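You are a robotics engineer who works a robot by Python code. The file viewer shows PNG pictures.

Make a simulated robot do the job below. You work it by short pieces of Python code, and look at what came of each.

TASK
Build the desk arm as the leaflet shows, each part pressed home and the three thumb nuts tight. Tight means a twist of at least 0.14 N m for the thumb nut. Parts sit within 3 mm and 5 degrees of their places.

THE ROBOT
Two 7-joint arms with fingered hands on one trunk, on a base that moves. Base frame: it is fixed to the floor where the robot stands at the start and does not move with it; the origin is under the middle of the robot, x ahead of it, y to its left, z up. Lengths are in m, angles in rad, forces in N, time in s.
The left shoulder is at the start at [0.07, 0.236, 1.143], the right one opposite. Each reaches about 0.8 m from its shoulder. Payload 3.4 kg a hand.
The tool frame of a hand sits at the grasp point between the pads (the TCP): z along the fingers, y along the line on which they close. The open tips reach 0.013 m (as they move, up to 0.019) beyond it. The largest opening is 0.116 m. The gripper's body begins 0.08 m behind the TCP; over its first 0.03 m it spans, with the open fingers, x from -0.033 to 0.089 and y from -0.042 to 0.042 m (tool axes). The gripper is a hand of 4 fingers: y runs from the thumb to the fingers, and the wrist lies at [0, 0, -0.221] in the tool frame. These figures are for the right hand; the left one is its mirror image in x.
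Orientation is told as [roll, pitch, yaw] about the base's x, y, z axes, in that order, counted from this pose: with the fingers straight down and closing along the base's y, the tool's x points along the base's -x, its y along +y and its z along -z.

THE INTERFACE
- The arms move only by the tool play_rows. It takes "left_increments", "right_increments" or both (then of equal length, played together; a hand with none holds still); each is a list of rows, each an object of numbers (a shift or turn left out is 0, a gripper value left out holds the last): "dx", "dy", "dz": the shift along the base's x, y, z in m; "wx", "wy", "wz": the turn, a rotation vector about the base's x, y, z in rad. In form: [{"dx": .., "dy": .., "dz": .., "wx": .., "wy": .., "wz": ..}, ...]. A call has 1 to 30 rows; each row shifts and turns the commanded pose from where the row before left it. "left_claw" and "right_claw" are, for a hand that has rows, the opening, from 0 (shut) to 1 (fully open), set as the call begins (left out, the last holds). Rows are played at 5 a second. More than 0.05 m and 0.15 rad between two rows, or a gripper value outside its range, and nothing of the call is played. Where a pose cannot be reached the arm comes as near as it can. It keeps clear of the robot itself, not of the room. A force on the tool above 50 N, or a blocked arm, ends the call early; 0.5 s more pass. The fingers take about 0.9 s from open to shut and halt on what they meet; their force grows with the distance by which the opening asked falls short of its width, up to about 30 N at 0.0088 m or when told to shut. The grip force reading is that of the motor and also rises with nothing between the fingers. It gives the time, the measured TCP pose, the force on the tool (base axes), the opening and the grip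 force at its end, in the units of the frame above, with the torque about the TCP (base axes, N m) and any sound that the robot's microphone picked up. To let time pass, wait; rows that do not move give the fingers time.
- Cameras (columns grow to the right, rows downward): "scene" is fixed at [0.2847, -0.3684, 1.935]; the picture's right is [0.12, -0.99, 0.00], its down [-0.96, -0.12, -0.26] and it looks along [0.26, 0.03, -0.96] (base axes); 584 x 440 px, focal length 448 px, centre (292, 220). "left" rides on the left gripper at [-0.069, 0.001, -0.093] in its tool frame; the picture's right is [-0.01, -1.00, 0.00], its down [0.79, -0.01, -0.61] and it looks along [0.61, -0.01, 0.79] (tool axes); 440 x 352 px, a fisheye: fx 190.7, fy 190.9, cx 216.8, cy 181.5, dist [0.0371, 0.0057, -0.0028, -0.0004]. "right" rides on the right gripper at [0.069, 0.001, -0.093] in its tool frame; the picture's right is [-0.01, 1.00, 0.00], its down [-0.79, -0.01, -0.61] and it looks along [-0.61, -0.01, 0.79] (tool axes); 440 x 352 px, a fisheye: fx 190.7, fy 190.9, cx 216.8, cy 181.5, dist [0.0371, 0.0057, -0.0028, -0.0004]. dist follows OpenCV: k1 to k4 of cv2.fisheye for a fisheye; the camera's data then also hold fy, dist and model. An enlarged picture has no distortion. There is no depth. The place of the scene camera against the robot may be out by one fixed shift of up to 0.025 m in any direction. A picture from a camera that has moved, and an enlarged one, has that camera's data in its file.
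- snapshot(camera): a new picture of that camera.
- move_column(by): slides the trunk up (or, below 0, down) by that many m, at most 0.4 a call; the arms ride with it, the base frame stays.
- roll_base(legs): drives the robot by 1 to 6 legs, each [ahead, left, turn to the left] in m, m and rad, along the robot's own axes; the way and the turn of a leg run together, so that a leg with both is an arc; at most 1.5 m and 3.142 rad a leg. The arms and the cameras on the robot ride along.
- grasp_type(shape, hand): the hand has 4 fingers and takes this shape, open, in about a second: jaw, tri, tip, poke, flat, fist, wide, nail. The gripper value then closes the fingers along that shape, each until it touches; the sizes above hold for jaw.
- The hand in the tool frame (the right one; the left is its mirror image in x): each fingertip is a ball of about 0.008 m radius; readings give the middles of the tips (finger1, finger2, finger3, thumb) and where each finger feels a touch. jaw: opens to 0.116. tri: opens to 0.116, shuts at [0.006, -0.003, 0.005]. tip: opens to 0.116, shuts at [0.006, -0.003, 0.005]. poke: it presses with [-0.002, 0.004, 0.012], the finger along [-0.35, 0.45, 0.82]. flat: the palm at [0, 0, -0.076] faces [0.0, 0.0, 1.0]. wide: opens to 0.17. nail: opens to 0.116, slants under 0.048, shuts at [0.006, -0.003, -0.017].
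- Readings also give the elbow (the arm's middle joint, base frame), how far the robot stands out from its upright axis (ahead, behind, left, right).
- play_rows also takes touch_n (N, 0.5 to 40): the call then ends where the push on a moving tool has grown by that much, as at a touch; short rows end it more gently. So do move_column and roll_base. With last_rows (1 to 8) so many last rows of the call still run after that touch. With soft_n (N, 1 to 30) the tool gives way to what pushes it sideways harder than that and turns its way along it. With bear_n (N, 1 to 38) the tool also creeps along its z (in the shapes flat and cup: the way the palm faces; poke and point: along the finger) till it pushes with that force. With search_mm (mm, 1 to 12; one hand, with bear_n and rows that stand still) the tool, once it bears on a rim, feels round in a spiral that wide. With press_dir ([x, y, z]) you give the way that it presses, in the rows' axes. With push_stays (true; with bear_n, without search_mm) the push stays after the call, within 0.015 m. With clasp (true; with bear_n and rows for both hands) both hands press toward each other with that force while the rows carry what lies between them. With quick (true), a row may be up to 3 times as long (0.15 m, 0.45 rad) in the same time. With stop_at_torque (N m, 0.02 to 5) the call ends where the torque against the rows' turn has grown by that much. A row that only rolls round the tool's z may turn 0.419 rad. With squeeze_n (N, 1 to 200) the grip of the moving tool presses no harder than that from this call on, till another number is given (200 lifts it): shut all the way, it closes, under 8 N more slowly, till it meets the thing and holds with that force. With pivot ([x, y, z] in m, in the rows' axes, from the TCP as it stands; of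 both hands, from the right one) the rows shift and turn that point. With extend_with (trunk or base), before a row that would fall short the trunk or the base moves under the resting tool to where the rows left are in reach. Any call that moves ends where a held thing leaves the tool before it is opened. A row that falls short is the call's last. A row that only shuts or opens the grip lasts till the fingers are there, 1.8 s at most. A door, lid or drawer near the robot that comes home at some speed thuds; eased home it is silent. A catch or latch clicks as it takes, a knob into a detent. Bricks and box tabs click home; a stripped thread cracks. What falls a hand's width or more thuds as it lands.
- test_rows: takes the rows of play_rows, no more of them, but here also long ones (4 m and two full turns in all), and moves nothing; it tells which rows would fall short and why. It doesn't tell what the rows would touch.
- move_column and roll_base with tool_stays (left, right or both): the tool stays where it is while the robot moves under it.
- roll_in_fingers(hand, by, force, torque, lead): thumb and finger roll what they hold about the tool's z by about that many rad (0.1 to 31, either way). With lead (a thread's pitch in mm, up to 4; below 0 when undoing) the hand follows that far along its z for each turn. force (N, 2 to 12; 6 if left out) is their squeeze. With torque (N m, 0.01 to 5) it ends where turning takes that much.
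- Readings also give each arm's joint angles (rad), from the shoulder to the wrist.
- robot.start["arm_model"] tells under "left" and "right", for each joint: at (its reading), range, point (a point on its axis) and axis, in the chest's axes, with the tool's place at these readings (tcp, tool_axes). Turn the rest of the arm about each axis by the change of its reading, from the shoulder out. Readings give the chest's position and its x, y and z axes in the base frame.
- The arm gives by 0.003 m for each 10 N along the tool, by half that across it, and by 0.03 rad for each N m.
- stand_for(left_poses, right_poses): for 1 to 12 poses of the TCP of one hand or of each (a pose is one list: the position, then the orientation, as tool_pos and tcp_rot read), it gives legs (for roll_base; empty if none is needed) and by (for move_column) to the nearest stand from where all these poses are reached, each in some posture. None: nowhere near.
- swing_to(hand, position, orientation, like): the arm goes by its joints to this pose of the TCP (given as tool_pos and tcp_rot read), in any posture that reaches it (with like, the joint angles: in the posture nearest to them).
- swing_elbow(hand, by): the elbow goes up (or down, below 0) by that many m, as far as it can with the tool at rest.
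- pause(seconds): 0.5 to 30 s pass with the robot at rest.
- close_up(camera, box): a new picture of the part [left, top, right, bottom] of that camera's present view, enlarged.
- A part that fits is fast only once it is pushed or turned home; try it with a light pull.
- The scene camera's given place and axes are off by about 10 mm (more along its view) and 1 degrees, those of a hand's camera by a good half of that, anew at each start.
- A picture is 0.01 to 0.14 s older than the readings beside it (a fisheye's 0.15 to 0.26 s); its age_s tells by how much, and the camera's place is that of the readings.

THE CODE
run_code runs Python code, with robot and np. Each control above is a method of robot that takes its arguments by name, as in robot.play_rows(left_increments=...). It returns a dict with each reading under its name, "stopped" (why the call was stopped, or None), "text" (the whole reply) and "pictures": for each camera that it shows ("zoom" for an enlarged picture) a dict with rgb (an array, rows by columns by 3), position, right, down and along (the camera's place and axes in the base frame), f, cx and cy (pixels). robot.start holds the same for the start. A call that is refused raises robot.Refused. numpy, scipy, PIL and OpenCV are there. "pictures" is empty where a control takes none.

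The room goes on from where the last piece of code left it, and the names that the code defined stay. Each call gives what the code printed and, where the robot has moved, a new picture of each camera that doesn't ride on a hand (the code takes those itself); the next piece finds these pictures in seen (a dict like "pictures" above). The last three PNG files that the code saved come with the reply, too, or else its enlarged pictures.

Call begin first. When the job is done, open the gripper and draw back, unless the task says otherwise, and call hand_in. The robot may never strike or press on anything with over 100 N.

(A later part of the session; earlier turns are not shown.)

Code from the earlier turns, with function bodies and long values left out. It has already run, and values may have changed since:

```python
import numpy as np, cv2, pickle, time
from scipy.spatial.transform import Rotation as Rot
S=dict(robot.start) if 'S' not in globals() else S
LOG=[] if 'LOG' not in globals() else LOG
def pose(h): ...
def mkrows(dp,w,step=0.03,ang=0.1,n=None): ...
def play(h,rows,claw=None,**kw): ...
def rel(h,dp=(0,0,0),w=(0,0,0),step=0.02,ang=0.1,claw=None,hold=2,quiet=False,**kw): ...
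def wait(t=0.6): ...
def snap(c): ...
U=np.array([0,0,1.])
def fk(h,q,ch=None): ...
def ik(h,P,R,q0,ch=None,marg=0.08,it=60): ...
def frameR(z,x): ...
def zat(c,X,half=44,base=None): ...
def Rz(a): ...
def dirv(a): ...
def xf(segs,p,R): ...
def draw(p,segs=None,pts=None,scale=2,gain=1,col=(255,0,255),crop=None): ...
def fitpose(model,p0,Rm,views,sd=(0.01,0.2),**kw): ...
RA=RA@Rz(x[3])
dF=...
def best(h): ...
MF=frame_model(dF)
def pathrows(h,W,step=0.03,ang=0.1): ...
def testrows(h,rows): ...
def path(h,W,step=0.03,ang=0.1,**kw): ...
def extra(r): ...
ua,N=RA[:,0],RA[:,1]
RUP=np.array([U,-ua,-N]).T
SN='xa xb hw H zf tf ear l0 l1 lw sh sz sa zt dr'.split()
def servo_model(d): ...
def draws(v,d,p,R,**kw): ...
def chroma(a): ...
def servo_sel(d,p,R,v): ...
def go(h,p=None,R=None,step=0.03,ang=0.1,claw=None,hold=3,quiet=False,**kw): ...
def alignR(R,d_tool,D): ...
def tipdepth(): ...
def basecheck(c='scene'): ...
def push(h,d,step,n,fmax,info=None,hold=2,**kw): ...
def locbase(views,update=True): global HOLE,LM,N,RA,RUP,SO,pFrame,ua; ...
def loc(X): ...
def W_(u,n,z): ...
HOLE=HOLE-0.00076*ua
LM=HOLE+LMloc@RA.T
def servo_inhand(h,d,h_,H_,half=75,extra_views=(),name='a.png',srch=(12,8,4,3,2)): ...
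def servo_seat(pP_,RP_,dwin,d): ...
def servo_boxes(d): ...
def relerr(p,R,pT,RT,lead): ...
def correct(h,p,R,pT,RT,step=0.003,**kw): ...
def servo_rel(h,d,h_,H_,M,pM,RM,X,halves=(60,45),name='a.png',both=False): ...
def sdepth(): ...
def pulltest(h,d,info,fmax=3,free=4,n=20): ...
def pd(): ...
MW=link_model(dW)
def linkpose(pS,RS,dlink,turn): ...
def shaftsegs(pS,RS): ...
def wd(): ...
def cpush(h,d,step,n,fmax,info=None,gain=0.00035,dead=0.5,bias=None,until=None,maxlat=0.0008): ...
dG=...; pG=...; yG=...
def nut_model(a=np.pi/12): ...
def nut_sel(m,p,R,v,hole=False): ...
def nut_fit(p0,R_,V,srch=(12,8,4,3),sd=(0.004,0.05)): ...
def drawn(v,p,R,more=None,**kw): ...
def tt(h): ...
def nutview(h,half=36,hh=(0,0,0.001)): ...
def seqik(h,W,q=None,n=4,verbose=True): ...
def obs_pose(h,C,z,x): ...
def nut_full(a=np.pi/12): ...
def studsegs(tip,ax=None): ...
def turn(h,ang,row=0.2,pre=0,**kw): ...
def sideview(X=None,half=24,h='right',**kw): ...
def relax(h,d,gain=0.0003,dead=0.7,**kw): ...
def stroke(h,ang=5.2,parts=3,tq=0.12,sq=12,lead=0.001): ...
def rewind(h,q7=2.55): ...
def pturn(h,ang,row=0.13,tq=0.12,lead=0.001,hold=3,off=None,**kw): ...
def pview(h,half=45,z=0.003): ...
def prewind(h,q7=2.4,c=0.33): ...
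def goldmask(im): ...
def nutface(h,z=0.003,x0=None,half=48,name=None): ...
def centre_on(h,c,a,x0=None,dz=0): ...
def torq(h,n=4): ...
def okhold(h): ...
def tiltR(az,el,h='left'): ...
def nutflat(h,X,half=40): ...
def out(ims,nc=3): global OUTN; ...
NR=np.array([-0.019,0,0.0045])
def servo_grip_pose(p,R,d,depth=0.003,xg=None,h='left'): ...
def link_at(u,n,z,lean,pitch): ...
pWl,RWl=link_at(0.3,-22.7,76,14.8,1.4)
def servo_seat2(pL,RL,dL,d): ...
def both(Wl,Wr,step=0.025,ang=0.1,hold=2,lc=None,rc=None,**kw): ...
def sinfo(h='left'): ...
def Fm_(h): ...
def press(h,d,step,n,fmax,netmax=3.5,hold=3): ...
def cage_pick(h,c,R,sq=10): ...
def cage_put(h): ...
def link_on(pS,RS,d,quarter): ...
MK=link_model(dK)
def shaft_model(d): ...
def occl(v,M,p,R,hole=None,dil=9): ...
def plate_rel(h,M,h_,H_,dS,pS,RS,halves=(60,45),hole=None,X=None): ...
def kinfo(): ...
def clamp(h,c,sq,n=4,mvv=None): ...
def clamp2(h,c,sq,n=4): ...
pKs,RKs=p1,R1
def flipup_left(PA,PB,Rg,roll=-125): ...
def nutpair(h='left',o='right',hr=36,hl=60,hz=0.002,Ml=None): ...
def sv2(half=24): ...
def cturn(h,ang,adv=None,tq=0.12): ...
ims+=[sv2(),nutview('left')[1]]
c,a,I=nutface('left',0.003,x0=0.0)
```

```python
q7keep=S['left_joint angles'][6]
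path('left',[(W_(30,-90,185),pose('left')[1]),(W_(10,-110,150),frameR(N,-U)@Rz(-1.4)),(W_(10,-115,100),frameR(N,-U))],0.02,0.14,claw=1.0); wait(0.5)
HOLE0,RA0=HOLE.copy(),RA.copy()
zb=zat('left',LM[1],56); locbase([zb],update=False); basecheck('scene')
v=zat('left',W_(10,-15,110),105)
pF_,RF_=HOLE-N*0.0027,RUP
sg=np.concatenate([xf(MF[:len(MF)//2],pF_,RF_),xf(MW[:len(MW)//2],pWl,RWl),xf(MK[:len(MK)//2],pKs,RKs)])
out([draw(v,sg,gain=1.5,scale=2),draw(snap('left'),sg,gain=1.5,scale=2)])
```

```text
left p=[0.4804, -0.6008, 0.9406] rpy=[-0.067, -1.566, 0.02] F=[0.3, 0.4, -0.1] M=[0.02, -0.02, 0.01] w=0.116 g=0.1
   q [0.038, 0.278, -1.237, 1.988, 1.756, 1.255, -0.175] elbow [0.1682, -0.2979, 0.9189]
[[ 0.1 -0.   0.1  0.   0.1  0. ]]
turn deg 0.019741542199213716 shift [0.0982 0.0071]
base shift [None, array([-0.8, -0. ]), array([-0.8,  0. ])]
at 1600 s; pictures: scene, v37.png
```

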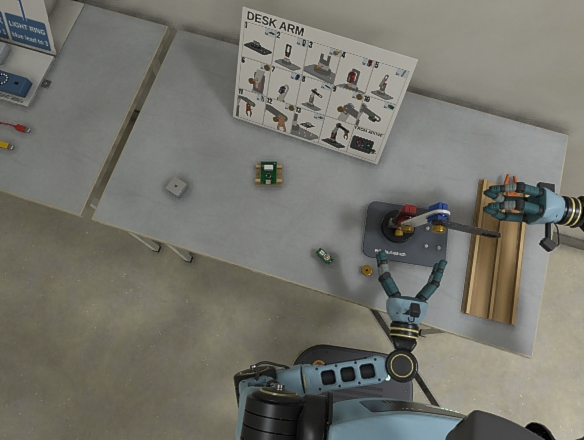

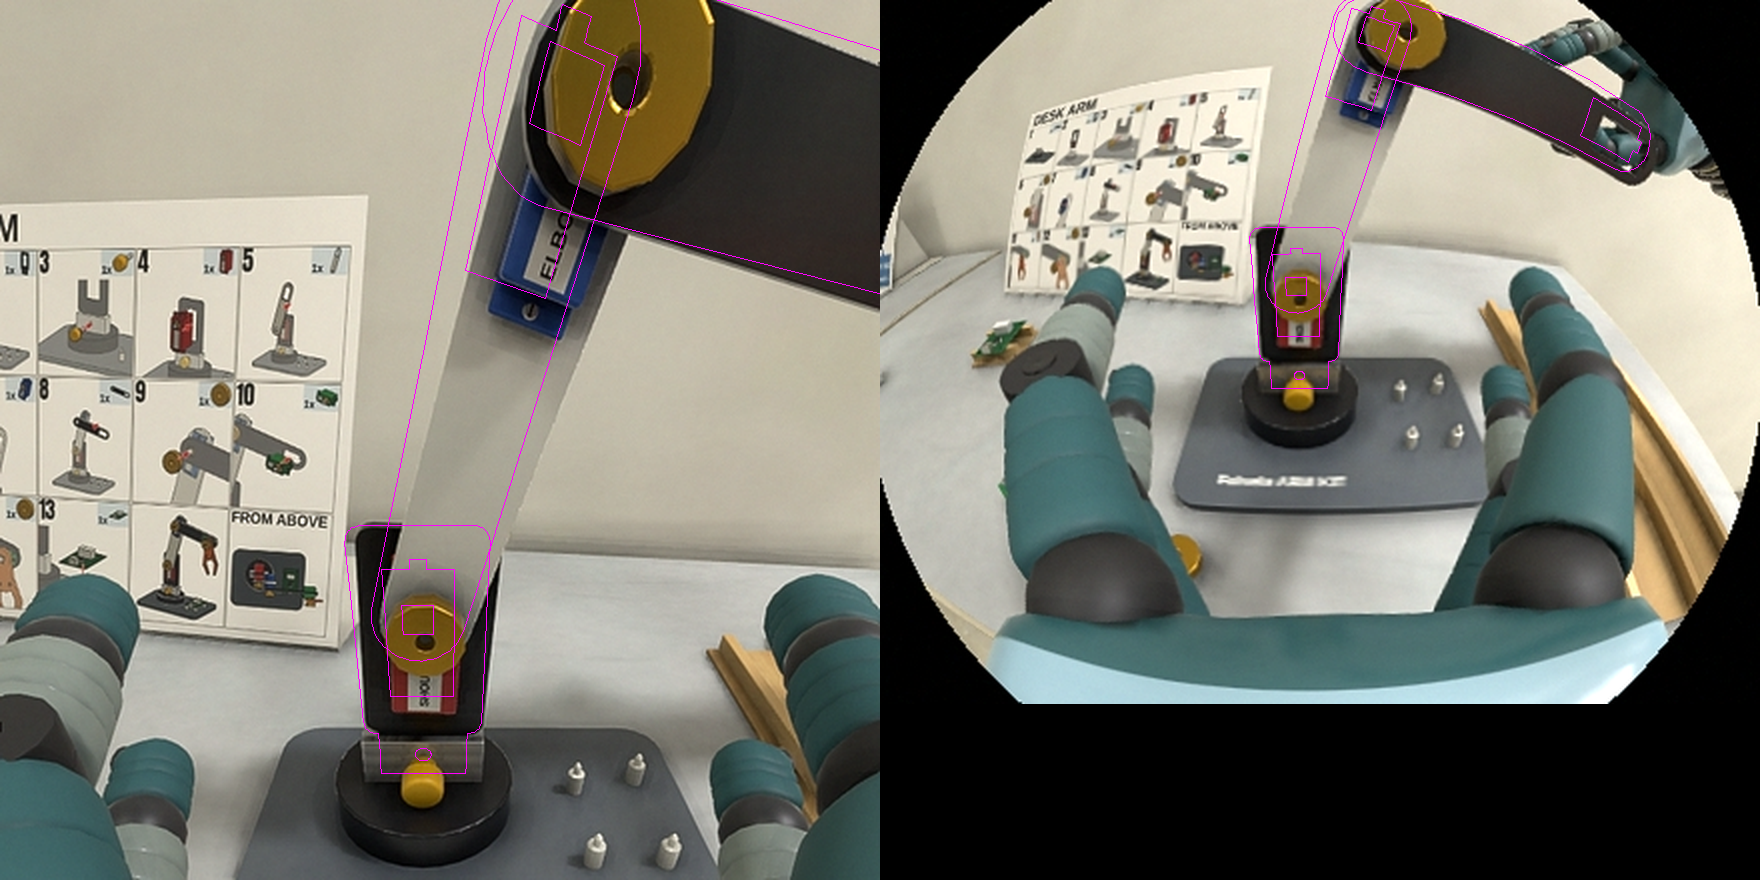

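```python
def lg(i,h):
    n,k,t=LOG[i]; d={l.split(':')[0]:l.split(':',1)[1].strip() for l in t.split('\n') if ':' in l}
    f=d.get(h+'_mean force',d.get(h+'_wrist_force')); return np.array(eval(f)),d.get(h+'_tool_pos'),k,[l for l in t.split('\n') if 'heard' in l or 'stopped' in l]
for h,rg_ in(('right',range(160,240)),('left',range(240,375)),('right',range(300,375))):
    print(h)
    for i in rg_:
        try: f,p,k,e=lg(i,h)
        except Exception as ex: continue
        if np.linalg.norm(f)>4: print('  ',i,p,f,k,[x[:40] for x in e])
print([(i,[l for l in t.split('\n') if 'heard' in l]) for i,(n,k,t) in enumerate(LOG) if t and 'heard' in t]); print((dF*1000).round(1))
```

```text
right
   186 [0.5881, -0.5957, 0.901] [0.84 0.33 4.64] {'touch_n': 15} []
   187 [0.5881, -0.5957, 0.9008] [0.37 0.12 7.12] {'touch_n': 15} []
   188 [0.5874, -0.5966, 0.9002] [0.08 0.13 9.66] {'touch_n': 15} []
   189 [0.5872, -0.5966, 0.9] [ 0.81 -0.26 11.48] {'touch_n': 15} []
   190 [0.5872, -0.5966, 0.9] [ 0.66 -0.21 12.67] {'touch_n': 15} []
   191 [0.5873, -0.5965, 0.8998] [ 0.2  -0.38 14.76] {'touch_n': 15} []
   192 [0.5873, -0.5965, 0.8997] [ 0.22 -0.59 17.59] {'touch_n': 15} []
   193 [0.5893, -0.5962, 0.8994] [-0.39 -0.82 20.  ] {'touch_n': 15} []
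   194 [0.5893, -0.5962, 0.8995] [ 0.37 -0.97 18.81] {} []
   195 [0.5893, -0.5962, 0.8996] [-0.16 -0.94 16.13] {} []
   196 [0.5894, -0.5964, 0.8998] [-0.17  0.48 13.42] {} []
   197 [0.5894, -0.5964, 0.8998] [-0.26  0.93 13.09] {} []
   198 [0.5887, -0.5958, 0.8997] [0.01 1.02 8.77] {} []
   199 [0.5887, -0.5957, 0.8997] [0.08 0.03 7.73] {} []
   200 [0.5888, -0.5957, 0.8998] [0.01 0.04 5.66] {} []
   208 [0.5878, -0.5964, 0.9011] [0.38 0.44 4.44] {'touch_n': 15} []
   209 [0.5887, -0.5962, 0.8997] [-0.09  0.42  7.18] {'touch_n': 15} []
   210 [0.5888, -0.5962, 0.8998] [-0.58 -0.52  5.93] {} []
left
   273 [0.5712, -0.5954, 0.8635] [-6.49  1.7  -0.9 ] {'touch_n': 9} []
   274 [0.5716, -0.5958, 0.862] [-8.95  1.9   1.22] {'touch_n': 14.5} []
   275 [0.5719, -0.5957, 0.8622] [-10.43   1.43  -0.64] {'touch_n': 14.5} []
   276 [0.5721, -0.5956, 0.8622] [-11.38   1.18  -0.29] {'touch_n': 14.5} []
   277 [0.572, -0.5959, 0.8627] [-13.03   0.45  -0.23] {'touch_n': 14.5} []
   278 [0.5719, -0.5961, 0.8627] [-13.04   2.29  -0.12] {} []
   279 [0.5717, -0.5961, 0.8628] [-10.65   1.41  -0.7 ] {} []
   280 [0.5717, -0.596, 0.8628] [-9.61  1.48 -0.52] {} []
   281 [0.5715, -0.596, 0.8628] [-7.85  1.23 -0.99] {} []
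   282 [0.5716, -0.5958, 0.862] [-5.9   1.13 -1.06] {} []
   283 [0.5714, -0.5958, 0.862] [-3.71  0.5  -1.57] {} []
   295 [0.5708, -0.595, 0.8618] [-5.67  0.2  -0.97] {'touch_n': 12} []
   296 [0.571, -0.595, 0.8618] [-8.4   0.4  -0.47] {'touch_n': 12} []
   297 [0.5726, -0.5952, 0.8625] [-11.94   1.57   0.28] {'touch_n': 12} []
   298 [0.5738, -0.596, 0.8621] [-12.86   2.2    0.98] {'touch_n': 12} []
   299 [0.5736, -0.5959, 0.8621] [-9.42  0.5   0.48] {} []
   300 [0.5734, -0.5959, 0.8622] [-7.07  0.72  0.43] {} []
   301 [0.5733, -0.5959, 0.8622] [-4.91  0.54  0.1 ] {} []
   320 [0.5748, -0.5955, 0.8619] [-5.3   1.05 -0.16] {'touch_n': 6} []
   321 [0.5747, -0.5955, 0.862] [-4.72  0.15 -0.7 ] {} []
   322 [0.5748, -0.5955, 0.862] [-5.08  0.49 -0.12] {'right_claw': 0.0, 'squeeze_n': 20} []
   323 [0.5748, -0.5955, 0.862] [-5.53  0.66 -0.09] {} []
   324 [0.5749, -0.5955, 0.8624] [-5.9  1.1  1.2] {} []
   325 [0.5748, -0.5955, 0.8624] [-4.1  0.7  0.8] {} []
   326 [0.5749, -0.5951, 0.8624] [-4.67 -0.71  0.36] {} []
   327 [0.5749, -0.5951, 0.8624] [-4.71  0.    0.17] {'touch_n': 3} []
   331 [0.5745, -0.5953, 0.8628] [-3.88  1.87  1.27] {'touch_n': 12} []
   332 [0.5754, -0.5955, 0.8637] [-5.88  1.67 -0.67] {'touch_n': 12} []
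   333 [0.5757, -0.5956, 0.8635] [-9.97  2.33  1.12] {'touch_n': 12} []
   334 [0.5758, -0.5956, 0.8635] [-11.9    2.78   1.57] {'touch_n': 12} []
   335 [0.5757, -0.5959, 0.8623] [-14.18   2.49  -0.7 ] {'touch_n': 12} []
   336 [0.5759, -0.5959, 0.8622] [-16.3    2.72   0.23] {'touch_n': 12} []
   337 [0.576, -0.5959, 0.8622] [-18.37   2.84   0.55] {'touch_n': 12} []
   338 [0.5762, -0.5959, 0.8622] [-20.48   2.3    0.91] {'touch_n': 12} []
   339 [0.5767, -0.5952, 0.8636] [-24.1    2.13  -0.11] {'touch_n': 12} []
   340 [0.5767, -0.5952, 0.8638] [-20.51   2.52  -1.91] {} []
   341 [0.5765, -0.5952, 0.8637] [-17.33   1.95  -0.02] {} []
   342 [0.5764, -0.5952, 0.8638] [-14.5    2.15  -1.59] {} []
   343 [0.5762, -0.5952, 0.8636] [-11.03   2.12  -0.15] {} []
   344 [0.5749, -0.5956, 0.8639] [-6.66  0.64  0.69] {} []
   355 [0.5745, -0.5953, 0.8628] [-3.69  3.07  2.66] {'touch_n': 10} []
   356 [0.5757, -0.5955, 0.8625] [-5.83  3.02  1.93] {'touch_n': 10} []
   357 [0.5758, -0.5955, 0.8624] [-8.    3.46  3.95] {'touch_n': 10} []
right
   329 [0.5922, -0.5793, 0.9558] [ 0.32 -0.44 17.84] {'bear_n': 22, 'press_dir': [0, 0, -1], 'push_stays': True} []
   330 [0.5921, -0.5793, 0.9558] [-0.03  0.22 21.03] {'left_claw': 0.0, 'squeeze_n': 30} []
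   331 [0.592, -0.5793, 0.9557] [ 0.09  0.01 21.26] {'touch_n': 12} []
   332 [0.5918, -0.5793, 0.9558] [-0.01 -0.38 21.5 ] {'touch_n': 12} []
   333 [0.5909, -0.5805, 0.9558] [ 0.49 -0.41 20.74] {'touch_n': 12} []
   334 [0.591, -0.5805, 0.9557] [ 0.62 -0.55 19.92] {'touch_n': 12} []
   335 [0.5909, -0.5805, 0.9556] [ 0.47 -0.53 22.  ] {'touch_n': 12} []
   336 [0.5905, -0.5805, 0.9557] [ 1.   -0.5  20.78] {'touch_n': 12} []
   337 [0.5903, -0.5801, 0.9547] [ 0.87 -0.28 20.75] {'touch_n': 12} []
   338 [0.5901, -0.5801, 0.9547] [ 1.58 -0.61 20.14] {'touch_n': 12} []
   339 [0.5899, -0.5798, 0.9566] [ 1.15 -0.04 20.75] {'touch_n': 12} []
   340 [0.5904, -0.5798, 0.9566] [ 0.44 -0.83 23.24] {} []
   341 [0.5908, -0.5802, 0.9551] [ 0.26 -0.63 23.52] {} []
   342 [0.5911, -0.5802, 0.9551] [ 0.37 -0.85 23.94] {} []
   343 [0.5913, -0.5787, 0.9554] [ 0.33 -0.53 22.35] {} []
   344 [0.5927, -0.5821, 0.9559] [ 0.65  0.53 23.76] {} []
   345 [0.5924, -0.5819, 0.9559] [ 0.22 -0.53 23.71] {} []
   346 [0.5929, -0.582, 0.9559] [ 0.36 -0.99 22.5 ] {} []
   347 [0.5932, -0.5821, 0.9559] [ 0.15  0.06 22.78] {} []
   348 [0.5932, -0.582, 0.9559] [ 0.38 -0.5  23.4 ] {} []
   349 [0.5932, -0.582, 0.9559] [ 0.14  0.27 22.91] {} []
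   350 [0.5931, -0.5821, 0.9559] [ 0.28 -0.24 22.76] {} []
   351 [0.5931, -0.582, 0.9559] [-0.27 -0.59 22.42] {} []
   352 [0.593, -0.582, 0.9559] [ 0.5  -1.04 22.67] {'touch_n': 10} []
   353 [0.5929, -0.582, 0.9559] [-0.02 -0.53 22.61] {'touch_n': 10} []
   354 [0.5929, -0.582, 0.9559] [ 0.13 -0.63 22.42] {'touch_n': 10} []
   355 [0.5926, -0.582, 0.9559] [-0.03 -0.68 22.44] {'touch_n': 10} []
   356 [0.5923, -0.582, 0.956] [ 0.   -0.79 21.37] {'touch_n': 10} []
   357 [0.5921, -0.5793, 0.9557] [ 0.51 -0.65 20.28] {'touch_n': 10} []
   358 [0.5918, -0.581, 0.9569] [-0.25 -0.22 23.07] {'left_claw': 0.32} []
   359 [0.5918, -0.581, 0.9569] [ 0.3   0.09 22.69] {} []
[(447, ['heard: snap']), (531, ['heard: snap']), (847, ['heard: snap']), (930, ['heard: snap'])]
[ 25.8 102.3  11.9  19.7 -11.5  31.5  86.6  13.3   5.1]
at 1600 s; pictures: none, as the robot has not moved
```

```python
Rn=frameR(N,-U)@Rz(np.radians(-172)); AXb=W_(39.5,-64,195.8)
path('left',[(W_(10,-110,150),frameR(N,-U)@Rz(-1.4)),(AXb-N*0.025,Rn)],0.02,0.14,claw=0.2); go('left',AXb-N*0.012,Rn,step=0.005,quiet=True,touch_n=2)
c,a,I=nutface('left',0.0145,x0=0.0); centre_on('left',c,a,x0=0.0,dz=0.0135)
c,a,I=nutface('left',0.001,x0=0.0); print(loc(best('left')[0]),S['left_joint angles'][6]); ims=[I,sv2(30)]
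def cstroke(h,ang=5.2,parts=3,lead=0.00125,tq=0.12):
    play(h,[{}]*3,0.07,squeeze_n=6); play(h,[{}]*4,0.0,squeeze_n=12); relax(h,N)
    for i in range(parts):
        r=cturn(h,ang/parts,adv=lead*ang/parts/2/np.pi,tq=tq)
        if r['stopped'] or np.linalg.norm(Fm_(h))>4.5: return False
        relax(h,N)
    return True
okk=cstroke('left'); ims.append(sv2(30)); out(ims)
```

```text
left p=[0.503, -0.6304, 1.0382] rpy=[-1.556, 1.43, 1.54] F=[-0.1, 0.0, 0.3] M=[0.02, -0.01, 0.01] w=0.0233 g=0.0
   q [-0.084, -0.021, -1.059, 2.096, 1.782, 1.07, 2.421] elbow [0.1421, -0.3751, 0.9197]
nut at tool x,y -0.42 0.14 flat angle 9.0
nut at tool x,y -0.56 -0.34 flat angle 0.0
[ 39.5 -62.7 196.1] 2.257
  q7 0.593 at [ 40.6 -62.3 195.8] F [-0.6  0.5 -0. ] M [-0.08  0.02  0.02]
  q7 -1.004 at [ 40.6 -62.1 195.8] F [-0.5 -0.  -0.2] M [-0.02  0.04 -0.04]
  q7 -2.527 at [ 40.4 -63.3 196.5] F [-0.3  0.4 -0.4] M [-0.02 -0.01  0.01]
at 1619 s; pictures: scene, v38.png
```

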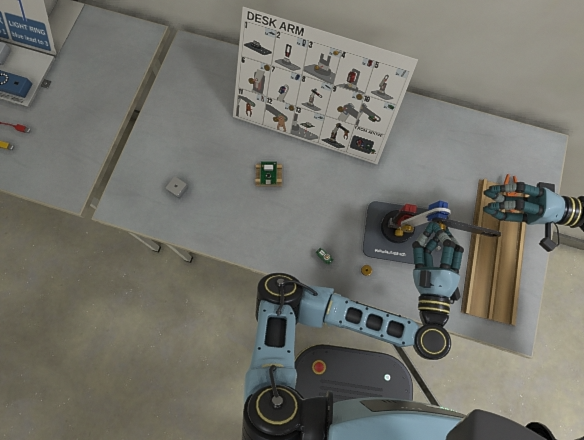

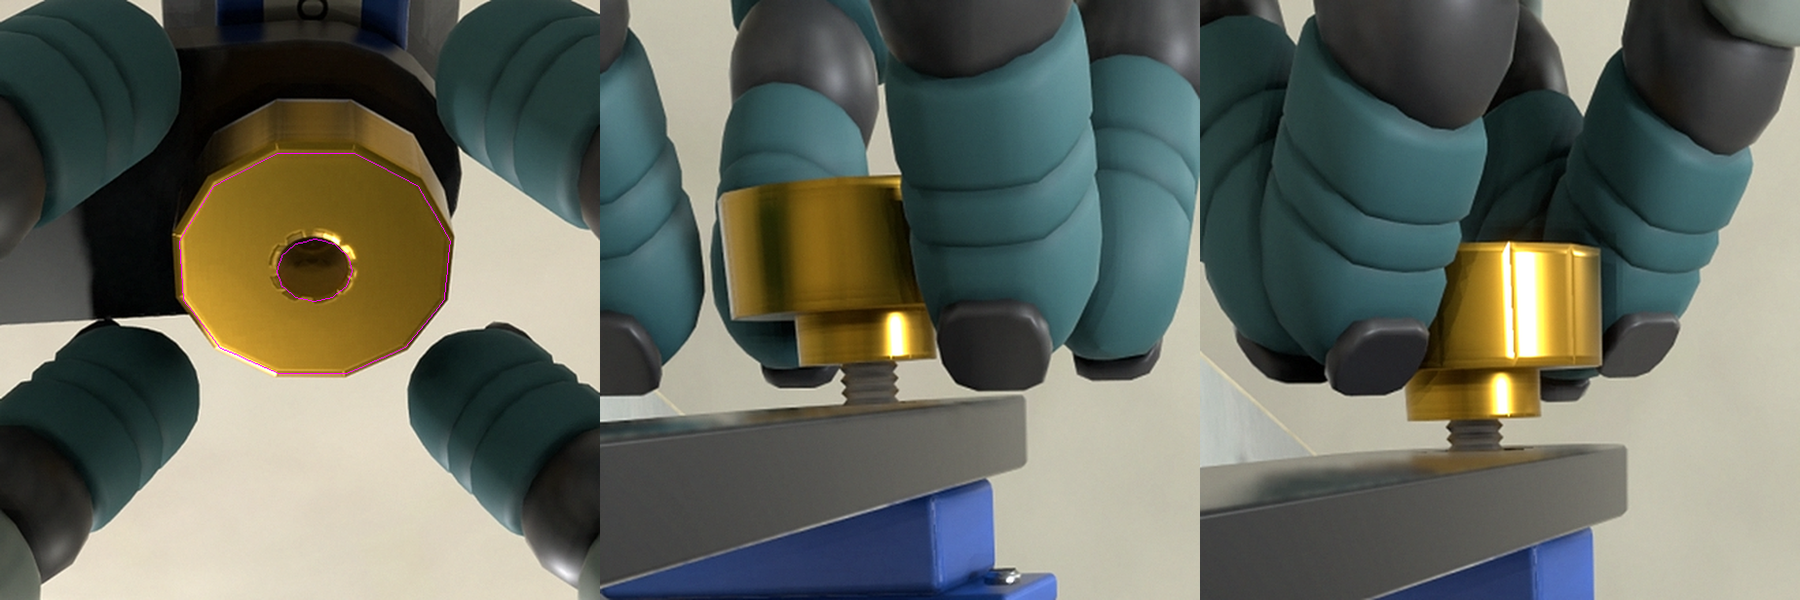

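```python
ims=[]
for k in range(2):
    rel('left',-N*0.003,step=0.0015,quiet=True); rewind('left',2.5)
    c,a,I=nutface('left',0.003+0.001*k,x0=0.0); tp,tR=best('left'); centre_on('left',c,a,x0=0.0,dz=np.dot(W_(0,-62.2,0)-tp,N))
    ims.append(sv2(30)); okk=cstroke('left',ang=5.0); ims.append(sv2(30))
    if not okk: break
out(ims,4)
```

```text
nut at tool x,y -2.31 -0.13 flat angle 0.0
  q7 0.515 at [ 38.3 -60.7 193.8] F [0.1 0.2 0.3] M [ 0.04 -0.01  0.02]
  q7 -1.025 at [ 39.5 -61.9 193.5] F [-0.1 -0.   0.3] M [ 0.03  0.01 -0.02]
  q7 -2.496 at [ 39.6 -61.7 193.3] F [-0.4  0.1  1.8] M [-0.02 -0.05  0.02]
nut at tool x,y -0.12 -0.44 flat angle -4.5
  q7 0.593 at [ 40.6 -61.2 195.3] F [ 0.1  0.2 -0.1] M [-0.02  0.04 -0.01]
  q7 -0.963 at [ 40.3 -61.5 194.7] F [ 0.  -0.2 -0. ] M [-0.01  0.01 -0.03]
  q7 -2.429 at [ 39.  -62.  194.6] F [ 0.  -0.1 -0.1] M [ 0.01 -0.02  0.04]
at 1657 s; pictures: scene, v39.png
```

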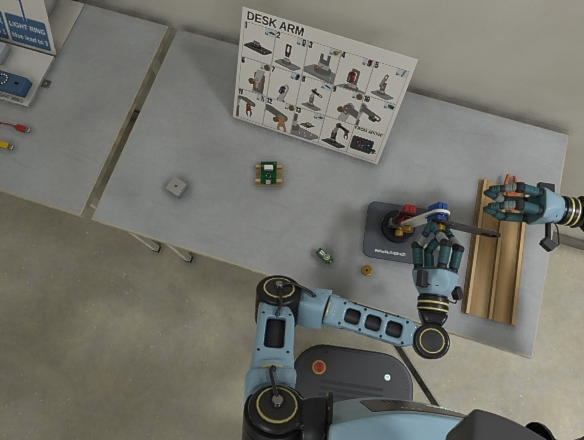

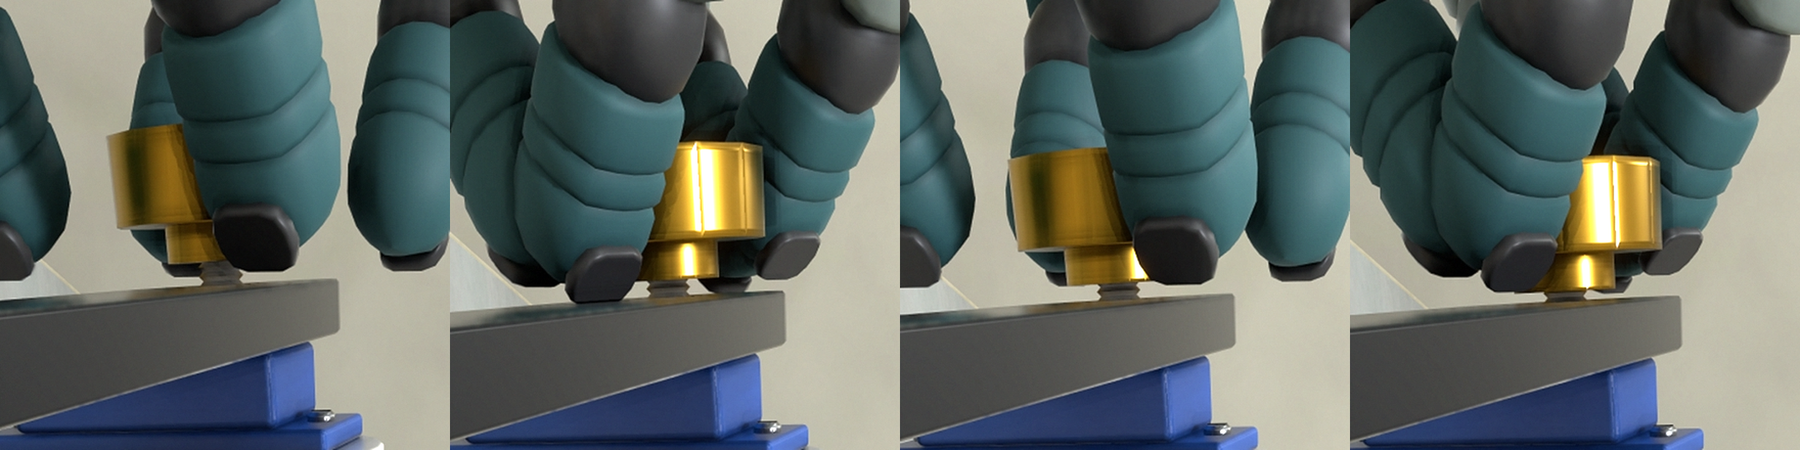

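```python
rel('left',-N*0.002,step=0.0015,quiet=True); rewind('left',2.5)
c,a,I=nutface('left',0.004,x0=0.0); tp,tR=best('left'); centre_on('left',c,a,x0=0.0,dz=np.dot(W_(0,-61.5,0)-tp,N))
okk=cstroke('left',ang=5.0); ims=[sv2(24)]
rel('left',-N*0.004,step=0.002,quiet=True); rewind('left',2.3); play('left',[{}]*3,0.33)
c,a,I=nutface('left',0.006,x0=0.0); tp,tR=best('left'); centre_on('left',c,a,dz=np.dot(W_(0,-61.8,0)-tp,N))
c,a,I=nutface('left',0.002); ims+=[I,draw(zat('right',best('left')[0]+best('left')[1]@[-0.019,0,0.012],30),gain=1.6,scale=1.4)]; out(ims); print(loc(best('left')[0]),S['left_joint angles'][6],Fm_('left'))
```

```text
nut at tool x,y -0.24 -0.02 flat angle -13.5
  q7 0.757 at [ 39.4 -61.7 193.8] F [ 0.3  0.1 -0.1] M [-0.01  0.03 -0.01]
  q7 -0.803 at [ 39.6 -61.8 193.7] F [0.4 0.2 1.8] M [ 0.02 -0.02 -0.02]
  q7 -2.293 at [ 39.  -62.3 194.2] F [-0.   0.6  0.5] M [ 0.01 -0.01  0.04]
nut at tool x,y 0.3 0.24 flat angle 1.5
nut at tool x,y -19.38 -0.01 flat angle 0.0
[ 50.7 -61.9 210.3] 1.892 [-0.09 -0.22  0.15]
at 1684 s; pictures: scene, v40.png
```

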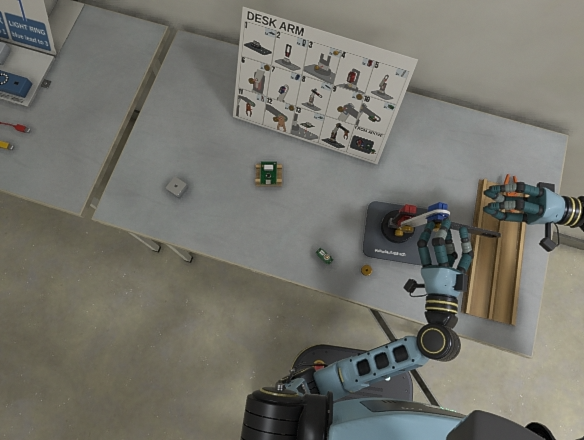

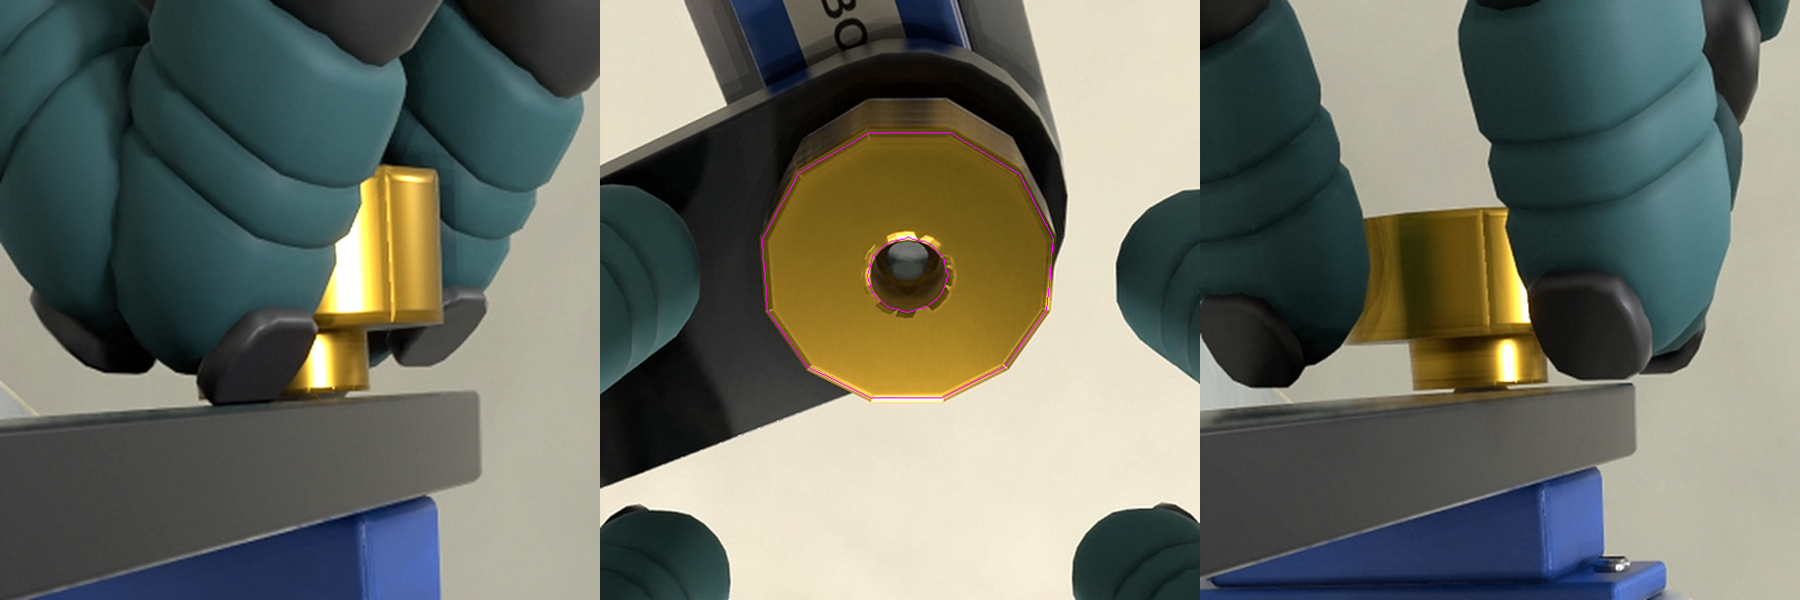

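```python
def pinch(h,adv=0.003):
    play(h,[{}]*3,0.22,squeeze_n=8); play(h,[{}]*4,0.0,squeeze_n=8)
    rel(h,N*adv,step=0.0015,quiet=True,touch_n=3); play(h,[{}]*4,0.0,squeeze_n=20); relax(h,N); print(tt(h))
def tighten(h,goal=0.19,q7lim=2.55):
    t=0
    while True:
        relax(h,N); a=0.6 if t<0.06 else 0.25 if t<0.13 else 0.12
        r=pturn(h,a,row=0.09,tq=0.16,lead=0.0012); t=torq(h,3)
        if t>goal*0.9: t=torq(h,5)
        if t>goal: return 'tight'
        if not okhold(h): return 'hold'
        if 'heard' in r['text']: return 'sound'
        if S[h+'_joint angles'][6]*(-1 if h=='left' else 1)>q7lim-0.6: return 'range'
pinch('left'); print(tighten('left'))
out([pview('left'),draw(zat('right',best('left')[0]+best('left')[1]@[-0.019,0,0.012],30),gain=1.6,scale=1.4)]); print(tt('left'))
```

```text
w=0.0147 g=20.2 F=[-0.27, 0.42, 0.47] tips=[[-19.3, 17.3, 3.9], [18.5, 7.0, 4.0], [18.0, -2.9, 4.5], [-18.4, -17.1, 4.0]] touch=[[-0.0182, 0.0135, 0.0041], None, None, [-0.0186, -0.0118, 0.0037]]
  q7 1.351 axis at [ 39.1 -59.1 195. ] F [ 0.3 -0.7  1.7] M about nut [-0.006 -0.02   0.007] w 0.0147
   torque [-0.01  0.02 -0.02] mean -0.004
  q7 0.819 axis at [ 40.7 -59.1 194.3] F [ 0.7 -0.4  0.5] M about nut [-0.013 -0.204 -0.017] w 0.0146
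   torque [-0.19 -0.17 -0.17] mean -0.179
   torque [-0.18 -0.15 -0.17 -0.19 -0.2 ] mean -0.175
  q7 0.709 axis at [ 39.2 -58.3 195. ] F [0.8 0.2 0.3] M about nut [ 0.031 -0.22  -0.016] w 0.014
   torque [-0.2  -0.23 -0.22] mean -0.219
   torque [-0.24 -0.26 -0.22 -0.23 -0.22] mean -0.234
tight
w=0.014 g=20.2 F=[-0.03, -0.54, 0.48] tips=[[-19.3, 17.3, 3.9], [18.6, 6.0, 4.1], [18.0, -2.9, 4.5], [-18.2, -17.1, 4.0]] touch=[[-0.0189, 0.0129, 0.0035], None, None, [-0.0168, -0.0118, 0.0037]]
at 1706 s; pictures: scene, v41.png
```

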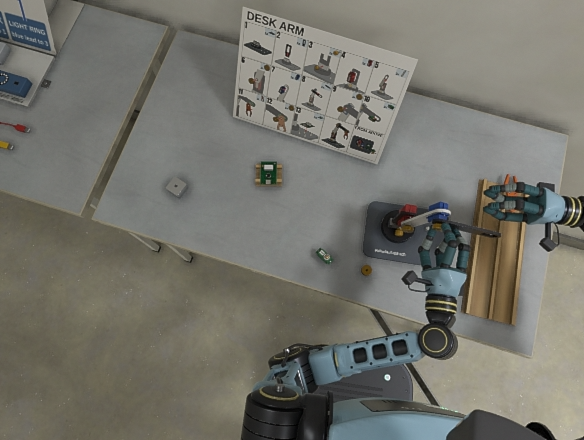

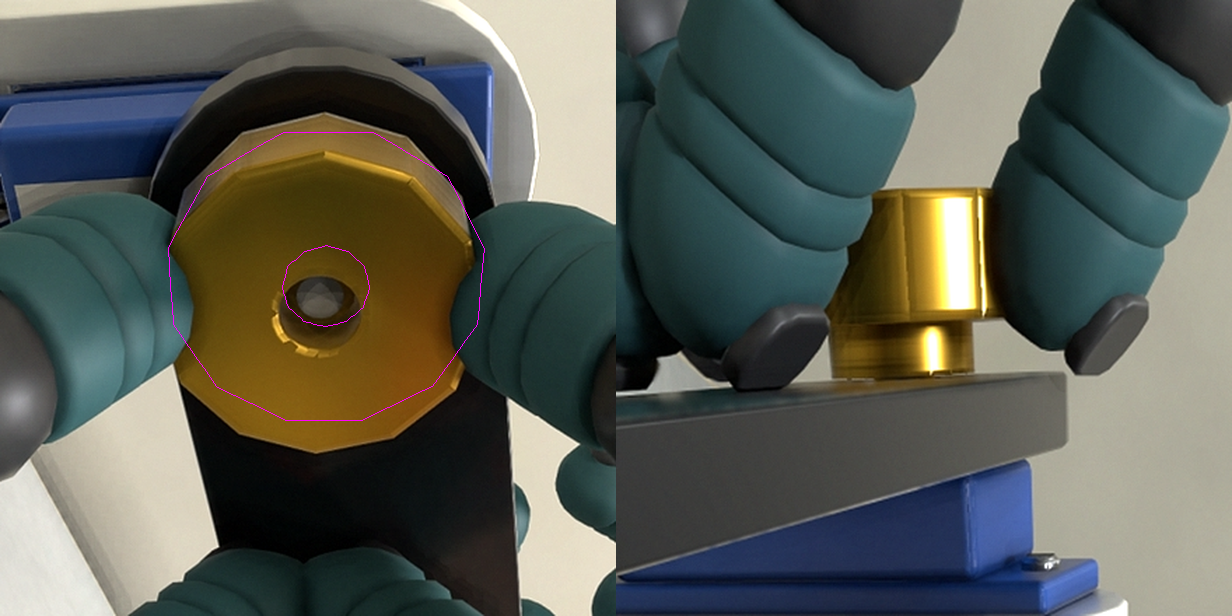

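```python
play('left',[{}]*3,0.33); tp,tR=best('left'); AXb=tp+tR@[-0.019,0,0]
rel('left',-N*0.018,step=0.004,quiet=True)
Rn=frameR(N,-U)@Rz(np.radians(55)); X=AXb-N*0.018
path('left',[(X-frameR(N,-U)@Rz(np.radians(a))@[-0.019,0,0],frameR(N,-U)@Rz(np.radians(a))) for a in(-40,0,30,55)],0.02,0.14); wait(0.5)
c,a,I=nutface('left',0.017); tp,tR=best('left'); centre_on('left',c,a,dz=np.dot(W_(0,-62.3,0)-tp,N))
c,a,I=nutface('left',0.002); print(loc(best('left')[0]),S['left_joint angles'][6])
pinch('left'); t0=torq('left',4); ims=[pview('left')]
for i in range(5):
    relax('left',N); r=pturn('left',0.07,row=0.07,tq=None,lead=0); t=torq('left',4)
    if t-t0>0.2 or not okhold('left'): break
ims+=[pview('left'),draw(zat('right',best('left')[0]+best('left')[1]@[-0.019,0,0.012],30),gain=1.6,scale=1.4)]; out(ims); print(tt('left'))
```

```text
left p=[0.5169, -0.6177, 1.0265] rpy=[1.564, -0.609, -1.618] F=[0.5, 0.7, -0.4] M=[0.02, 0.01, 0.02] w=0.0382 g=0.0
   q [0.461, 0.239, -1.363, 2.1, 2.129, 1.517, -1.307] elbow [0.2762, -0.311, 0.9497]
nut at tool x,y -15.44 -0.01 flat angle 12.0
nut at tool x,y -19.62 -0.66 flat angle 0.0
[ 21.2 -61.9 186.5] -1.485
w=0.0148 g=20.3 F=[-0.46, 0.04, 0.99] tips=[[-19.2, 18.6, 4.1], [19.3, 4.4, 3.7], [19.3, -5.9, 2.9], [-18.4, -17.2, 3.5]] touch=[[-0.019, 0.0131, 0.0038], None, None, [-0.0176, -0.0122, 0.0038]]
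   torque [-0.07 -0.01 -0.06 -0.09] mean -0.057
  q7 -1.548 axis at [ 39.9 -58.8 194.3] F [ 0.6 -0.3  0. ] M about nut [ 0.036 -0.171 -0.005] w 0.0149
   torque [-0.17 -0.18 -0.15 -0.17] mean -0.166
  q7 -1.609 axis at [ 40.2 -58.5 194.2] F [ 0.1 -0.2  0.1] M about nut [ 0.007 -0.189  0.014] w 0.0153
   torque [-0.23 -0.22 -0.27 -0.24] mean -0.239
  q7 -1.672 axis at [ 40.  -59.4 194.5] F [ 1.3 -1.1  2.6] M about nut [-0.031 -0.238  0.02 ] w 0.0148
   torque [-0.24 -0.25 -0.28 -0.25] mean -0.257
  q7 -1.74 axis at [ 39.7 -59.5 194.5] F [ 1.1 -0.7  1.8] M about nut [-0.019 -0.259 -0.026] w 0.0148
   torque [-0.3  -0.29 -0.29 -0.27] mean -0.285
w=0.0147 g=20.1 F=[-0.96, -0.93, 1.9] tips=[[-18.4, 16.3, 4.1], [19.3, 4.4, 3.7], [19.3, -5.9, 2.9], [-18.7, -17.4, 3.7]] touch=[[-0.0199, 0.0136, 0.0038], None, None, [-0.018, -0.0139, 0.0041]]
at 1738 s; pictures: scene, v42.png
```

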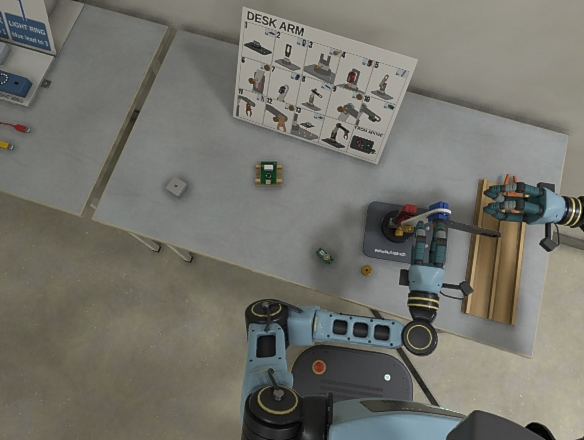

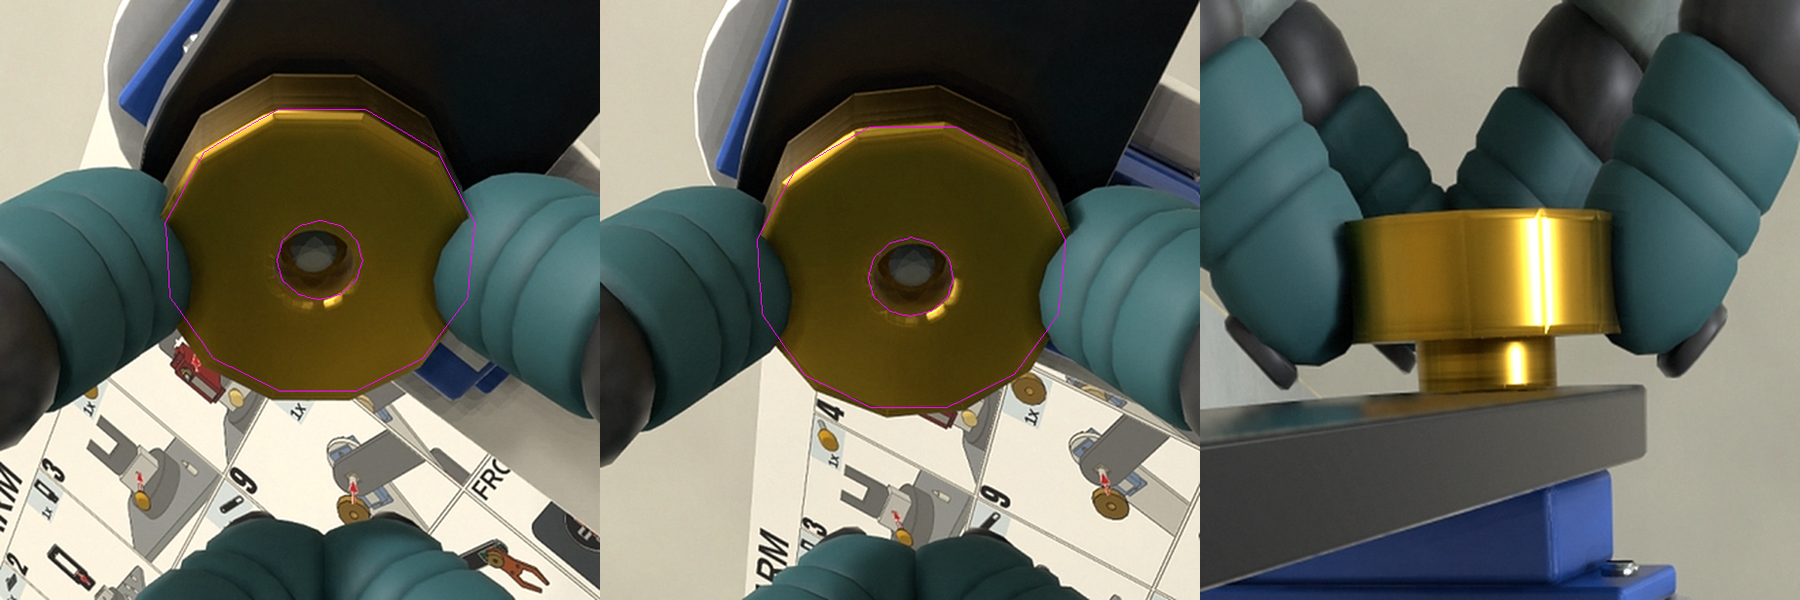

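```python
play('left',[{}]*3,0.33); rel('left',-N*0.022,step=0.005,quiet=True)
RGs=Rz(yG); xg=(dG[0]+dG[1])/2; print(dict(zip(SN,(dG*1000).round(1).tolist())),pG)
def servo_grip2(p,R,d,depth):
    Rg=frameR(-R[:,2],R[:,0]); return p+R@[(d[0]+d[1])/2,0,-depth]-Rg@NR,Rg
Pg,Rg=servo_grip2(pG,RGs,dG,0.0038)
W0=[(np.array([0.51,-0.52,1.03]),frameR(dirv(-8),-U)@Rz(1.3)),(np.array([0.57,-0.38,1.02]),frameR(dirv(-28),-U)@Rz(1.9))]
qa=seqik('left',W0,n=8)
qb,e=ik('left',[0.53,-0.33,0.94],frameR(-U,-dirv(85)),[1.2,0.9,-1.3,1.8,1.35,-1.6,-2.2]); print(qb,e)
WL=W0+[fk('left',qa+(qb-qa)*t)[:2] for t in np.linspace(0,1,7)[1:]]+[(Pg+[0,0,0.055],Rg)]; seqik('left',WL); print(testrows('left',pathrows('left',WL)))
```

```text
{'xa': 9.8, 'xb': -21.9, 'hw': 8.3, 'H': 30.2, 'zf': 9.5, 'tf': 1.6, 'ear': 7.2, 'l0': -20.8, 'l1': -9.5, 'lw': 4.4, 'sh': 5.0, 'sz': 5.5, 'sa': 0.0, 'zt': 16.8, 'dr': 8.0} [ 0.494  -0.4211  0.8307]
[ 0.51 -0.52  1.03] z [ 0.99 -0.16  0.  ] q [ 0.49  0.75 -1.36  2.43  2.24  1.37 -1.47] e0.0016 wr [ 0.29 -0.49  1.03] el [ 0.26 -0.18  1.  ]
[ 0.57 -0.38  1.02] z [ 0.87 -0.49  0.  ] q [ 0.71  1.51 -1.35  2.29  1.85  0.58 -1.01] e0.0001 wr [ 0.38 -0.27  1.02] el [ 0.19 -0.08  1.16]
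[ 1.2305  1.0687 -1.2593  1.9115  1.4217 -1.6343 -2.4143] 4.383264517327507e-05
[ 0.51 -0.52  1.03] z [ 0.99 -0.16  0.  ] q [ 0.49  0.75 -1.36  2.43  2.24  1.37 -1.47] e0.0016 wr [ 0.29 -0.49  1.03] el [ 0.26 -0.18  1.  ]
[ 0.57 -0.38  1.02] z [ 0.87 -0.49  0.  ] q [ 0.68  1.51 -1.33  2.29  1.85  0.58 -1.01] e0.0000 wr [ 0.38 -0.27  1.02] el [ 0.19 -0.08  1.16]
[ 0.567 -0.427  0.992] z [ 0.72 -0.67 -0.18] q [ 0.76  1.44 -1.3   2.22  1.78  0.21 -1.25] e0.0000 wr [ 0.41 -0.28  1.03] el [ 0.21 -0.08  1.15]
[ 0.557 -0.45   0.962] z [ 0.54 -0.74 -0.4 ] q [ 1.82  1.3  -2.34  2.16  1.04  0.06 -0.68] e0.0000 wr [ 0.44 -0.29  1.05] el [ 0.25 -0.09  1.19]
[ 0.547 -0.448  0.935] z [ 0.37 -0.69 -0.62] q [ 2.02  1.16 -2.48  2.1  -1.01  0.21  1.15] e0.0000 wr [ 0.46 -0.3   1.07] el [ 0.28 -0.11  1.22]
[ 0.539 -0.423  0.917] z [ 0.23 -0.53 -0.82] q [ 2.1   1.06 -2.49  2.04 -1.19  0.5   1.08] e0.0000 wr [ 0.49 -0.31  1.1 ] el [ 0.3  -0.12  1.25]
[ 0.535 -0.381  0.917] z [ 0.11 -0.28 -0.95] q [ 2.17  0.97 -2.49  1.97 -1.25  0.8   0.89] e0.0000 wr [ 0.51 -0.32  1.13] el [ 0.31 -0.14  1.27]
[ 0.53 -0.33  0.94] z [-0. -0. -1.] q [ 2.24  0.87 -2.49  1.91 -1.27  1.11  0.69] e0.0000 wr [ 0.53 -0.33  1.16] el [ 0.32 -0.15  1.29]
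[ 0.486 -0.432  0.886] z [-0.  0. -1.] q [ 2.06  0.62 -2.4   2.02 -1.4   0.95  0.57] e0.0000 wr [ 0.49 -0.43  1.11] el [ 0.37 -0.21  1.28]
every row is in reach
left fingertips at the last pose, as now bent (base frame): [[0.474, -0.398, 0.883], [0.452, -0.429, 0.882], [0.496, -0.462, 0.883], [0.518, -0.431, 0.882]]
at 1741 s; pictures: scene
```

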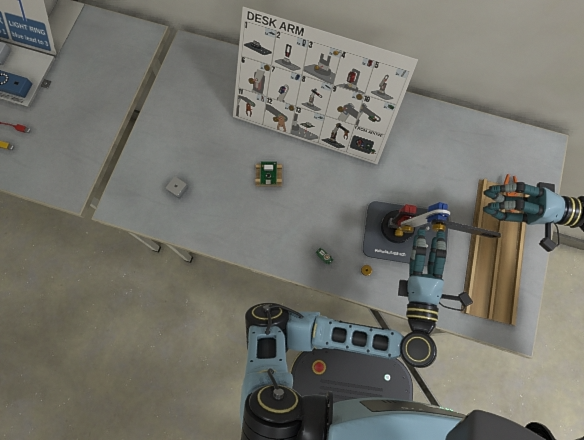

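```python
r=path('left',WL,0.025,0.1,claw=0.28); wait(0.5)
V=[zat('left',pG+RGs@[xg,0,-0.01],55)]; m=servo_model(dG)
p1,R1=fitpose(m,pG,RGs,V,sel=[servo_sel(dG,pG,RGs,v) for v in V],srch=(14,8,4,3,2),feat=chroma,thr=4,sd=(0.003,0.05))
print(p1,pG,np.degrees(Rot.from_matrix(R1@RGs.T).as_rotvec()))
out([draws(V[0],dG,p1,R1,gain=1.6,scale=1.8)])
```

```text
left p=[0.4839, -0.4312, 0.8855] rpy=[0.004, 0.005, 0.928] F=[1.2, -0.2, 0.4] M=[0.02, -0.02, 0.01] w=0.0323 g=0.1
   q [1.861, 0.764, -2.162, 2.033, -1.543, 1.131, 0.583] elbow [0.3654, -0.1786, 1.2384]
efit n=262/736 med|r|=0.38px inl=0.85
[ 0.4931 -0.4221  0.8311] [ 0.494  -0.4211  0.8307] [0.6336 0.2807 0.2314]
at 1753 s; pictures: scene, v43.png
```

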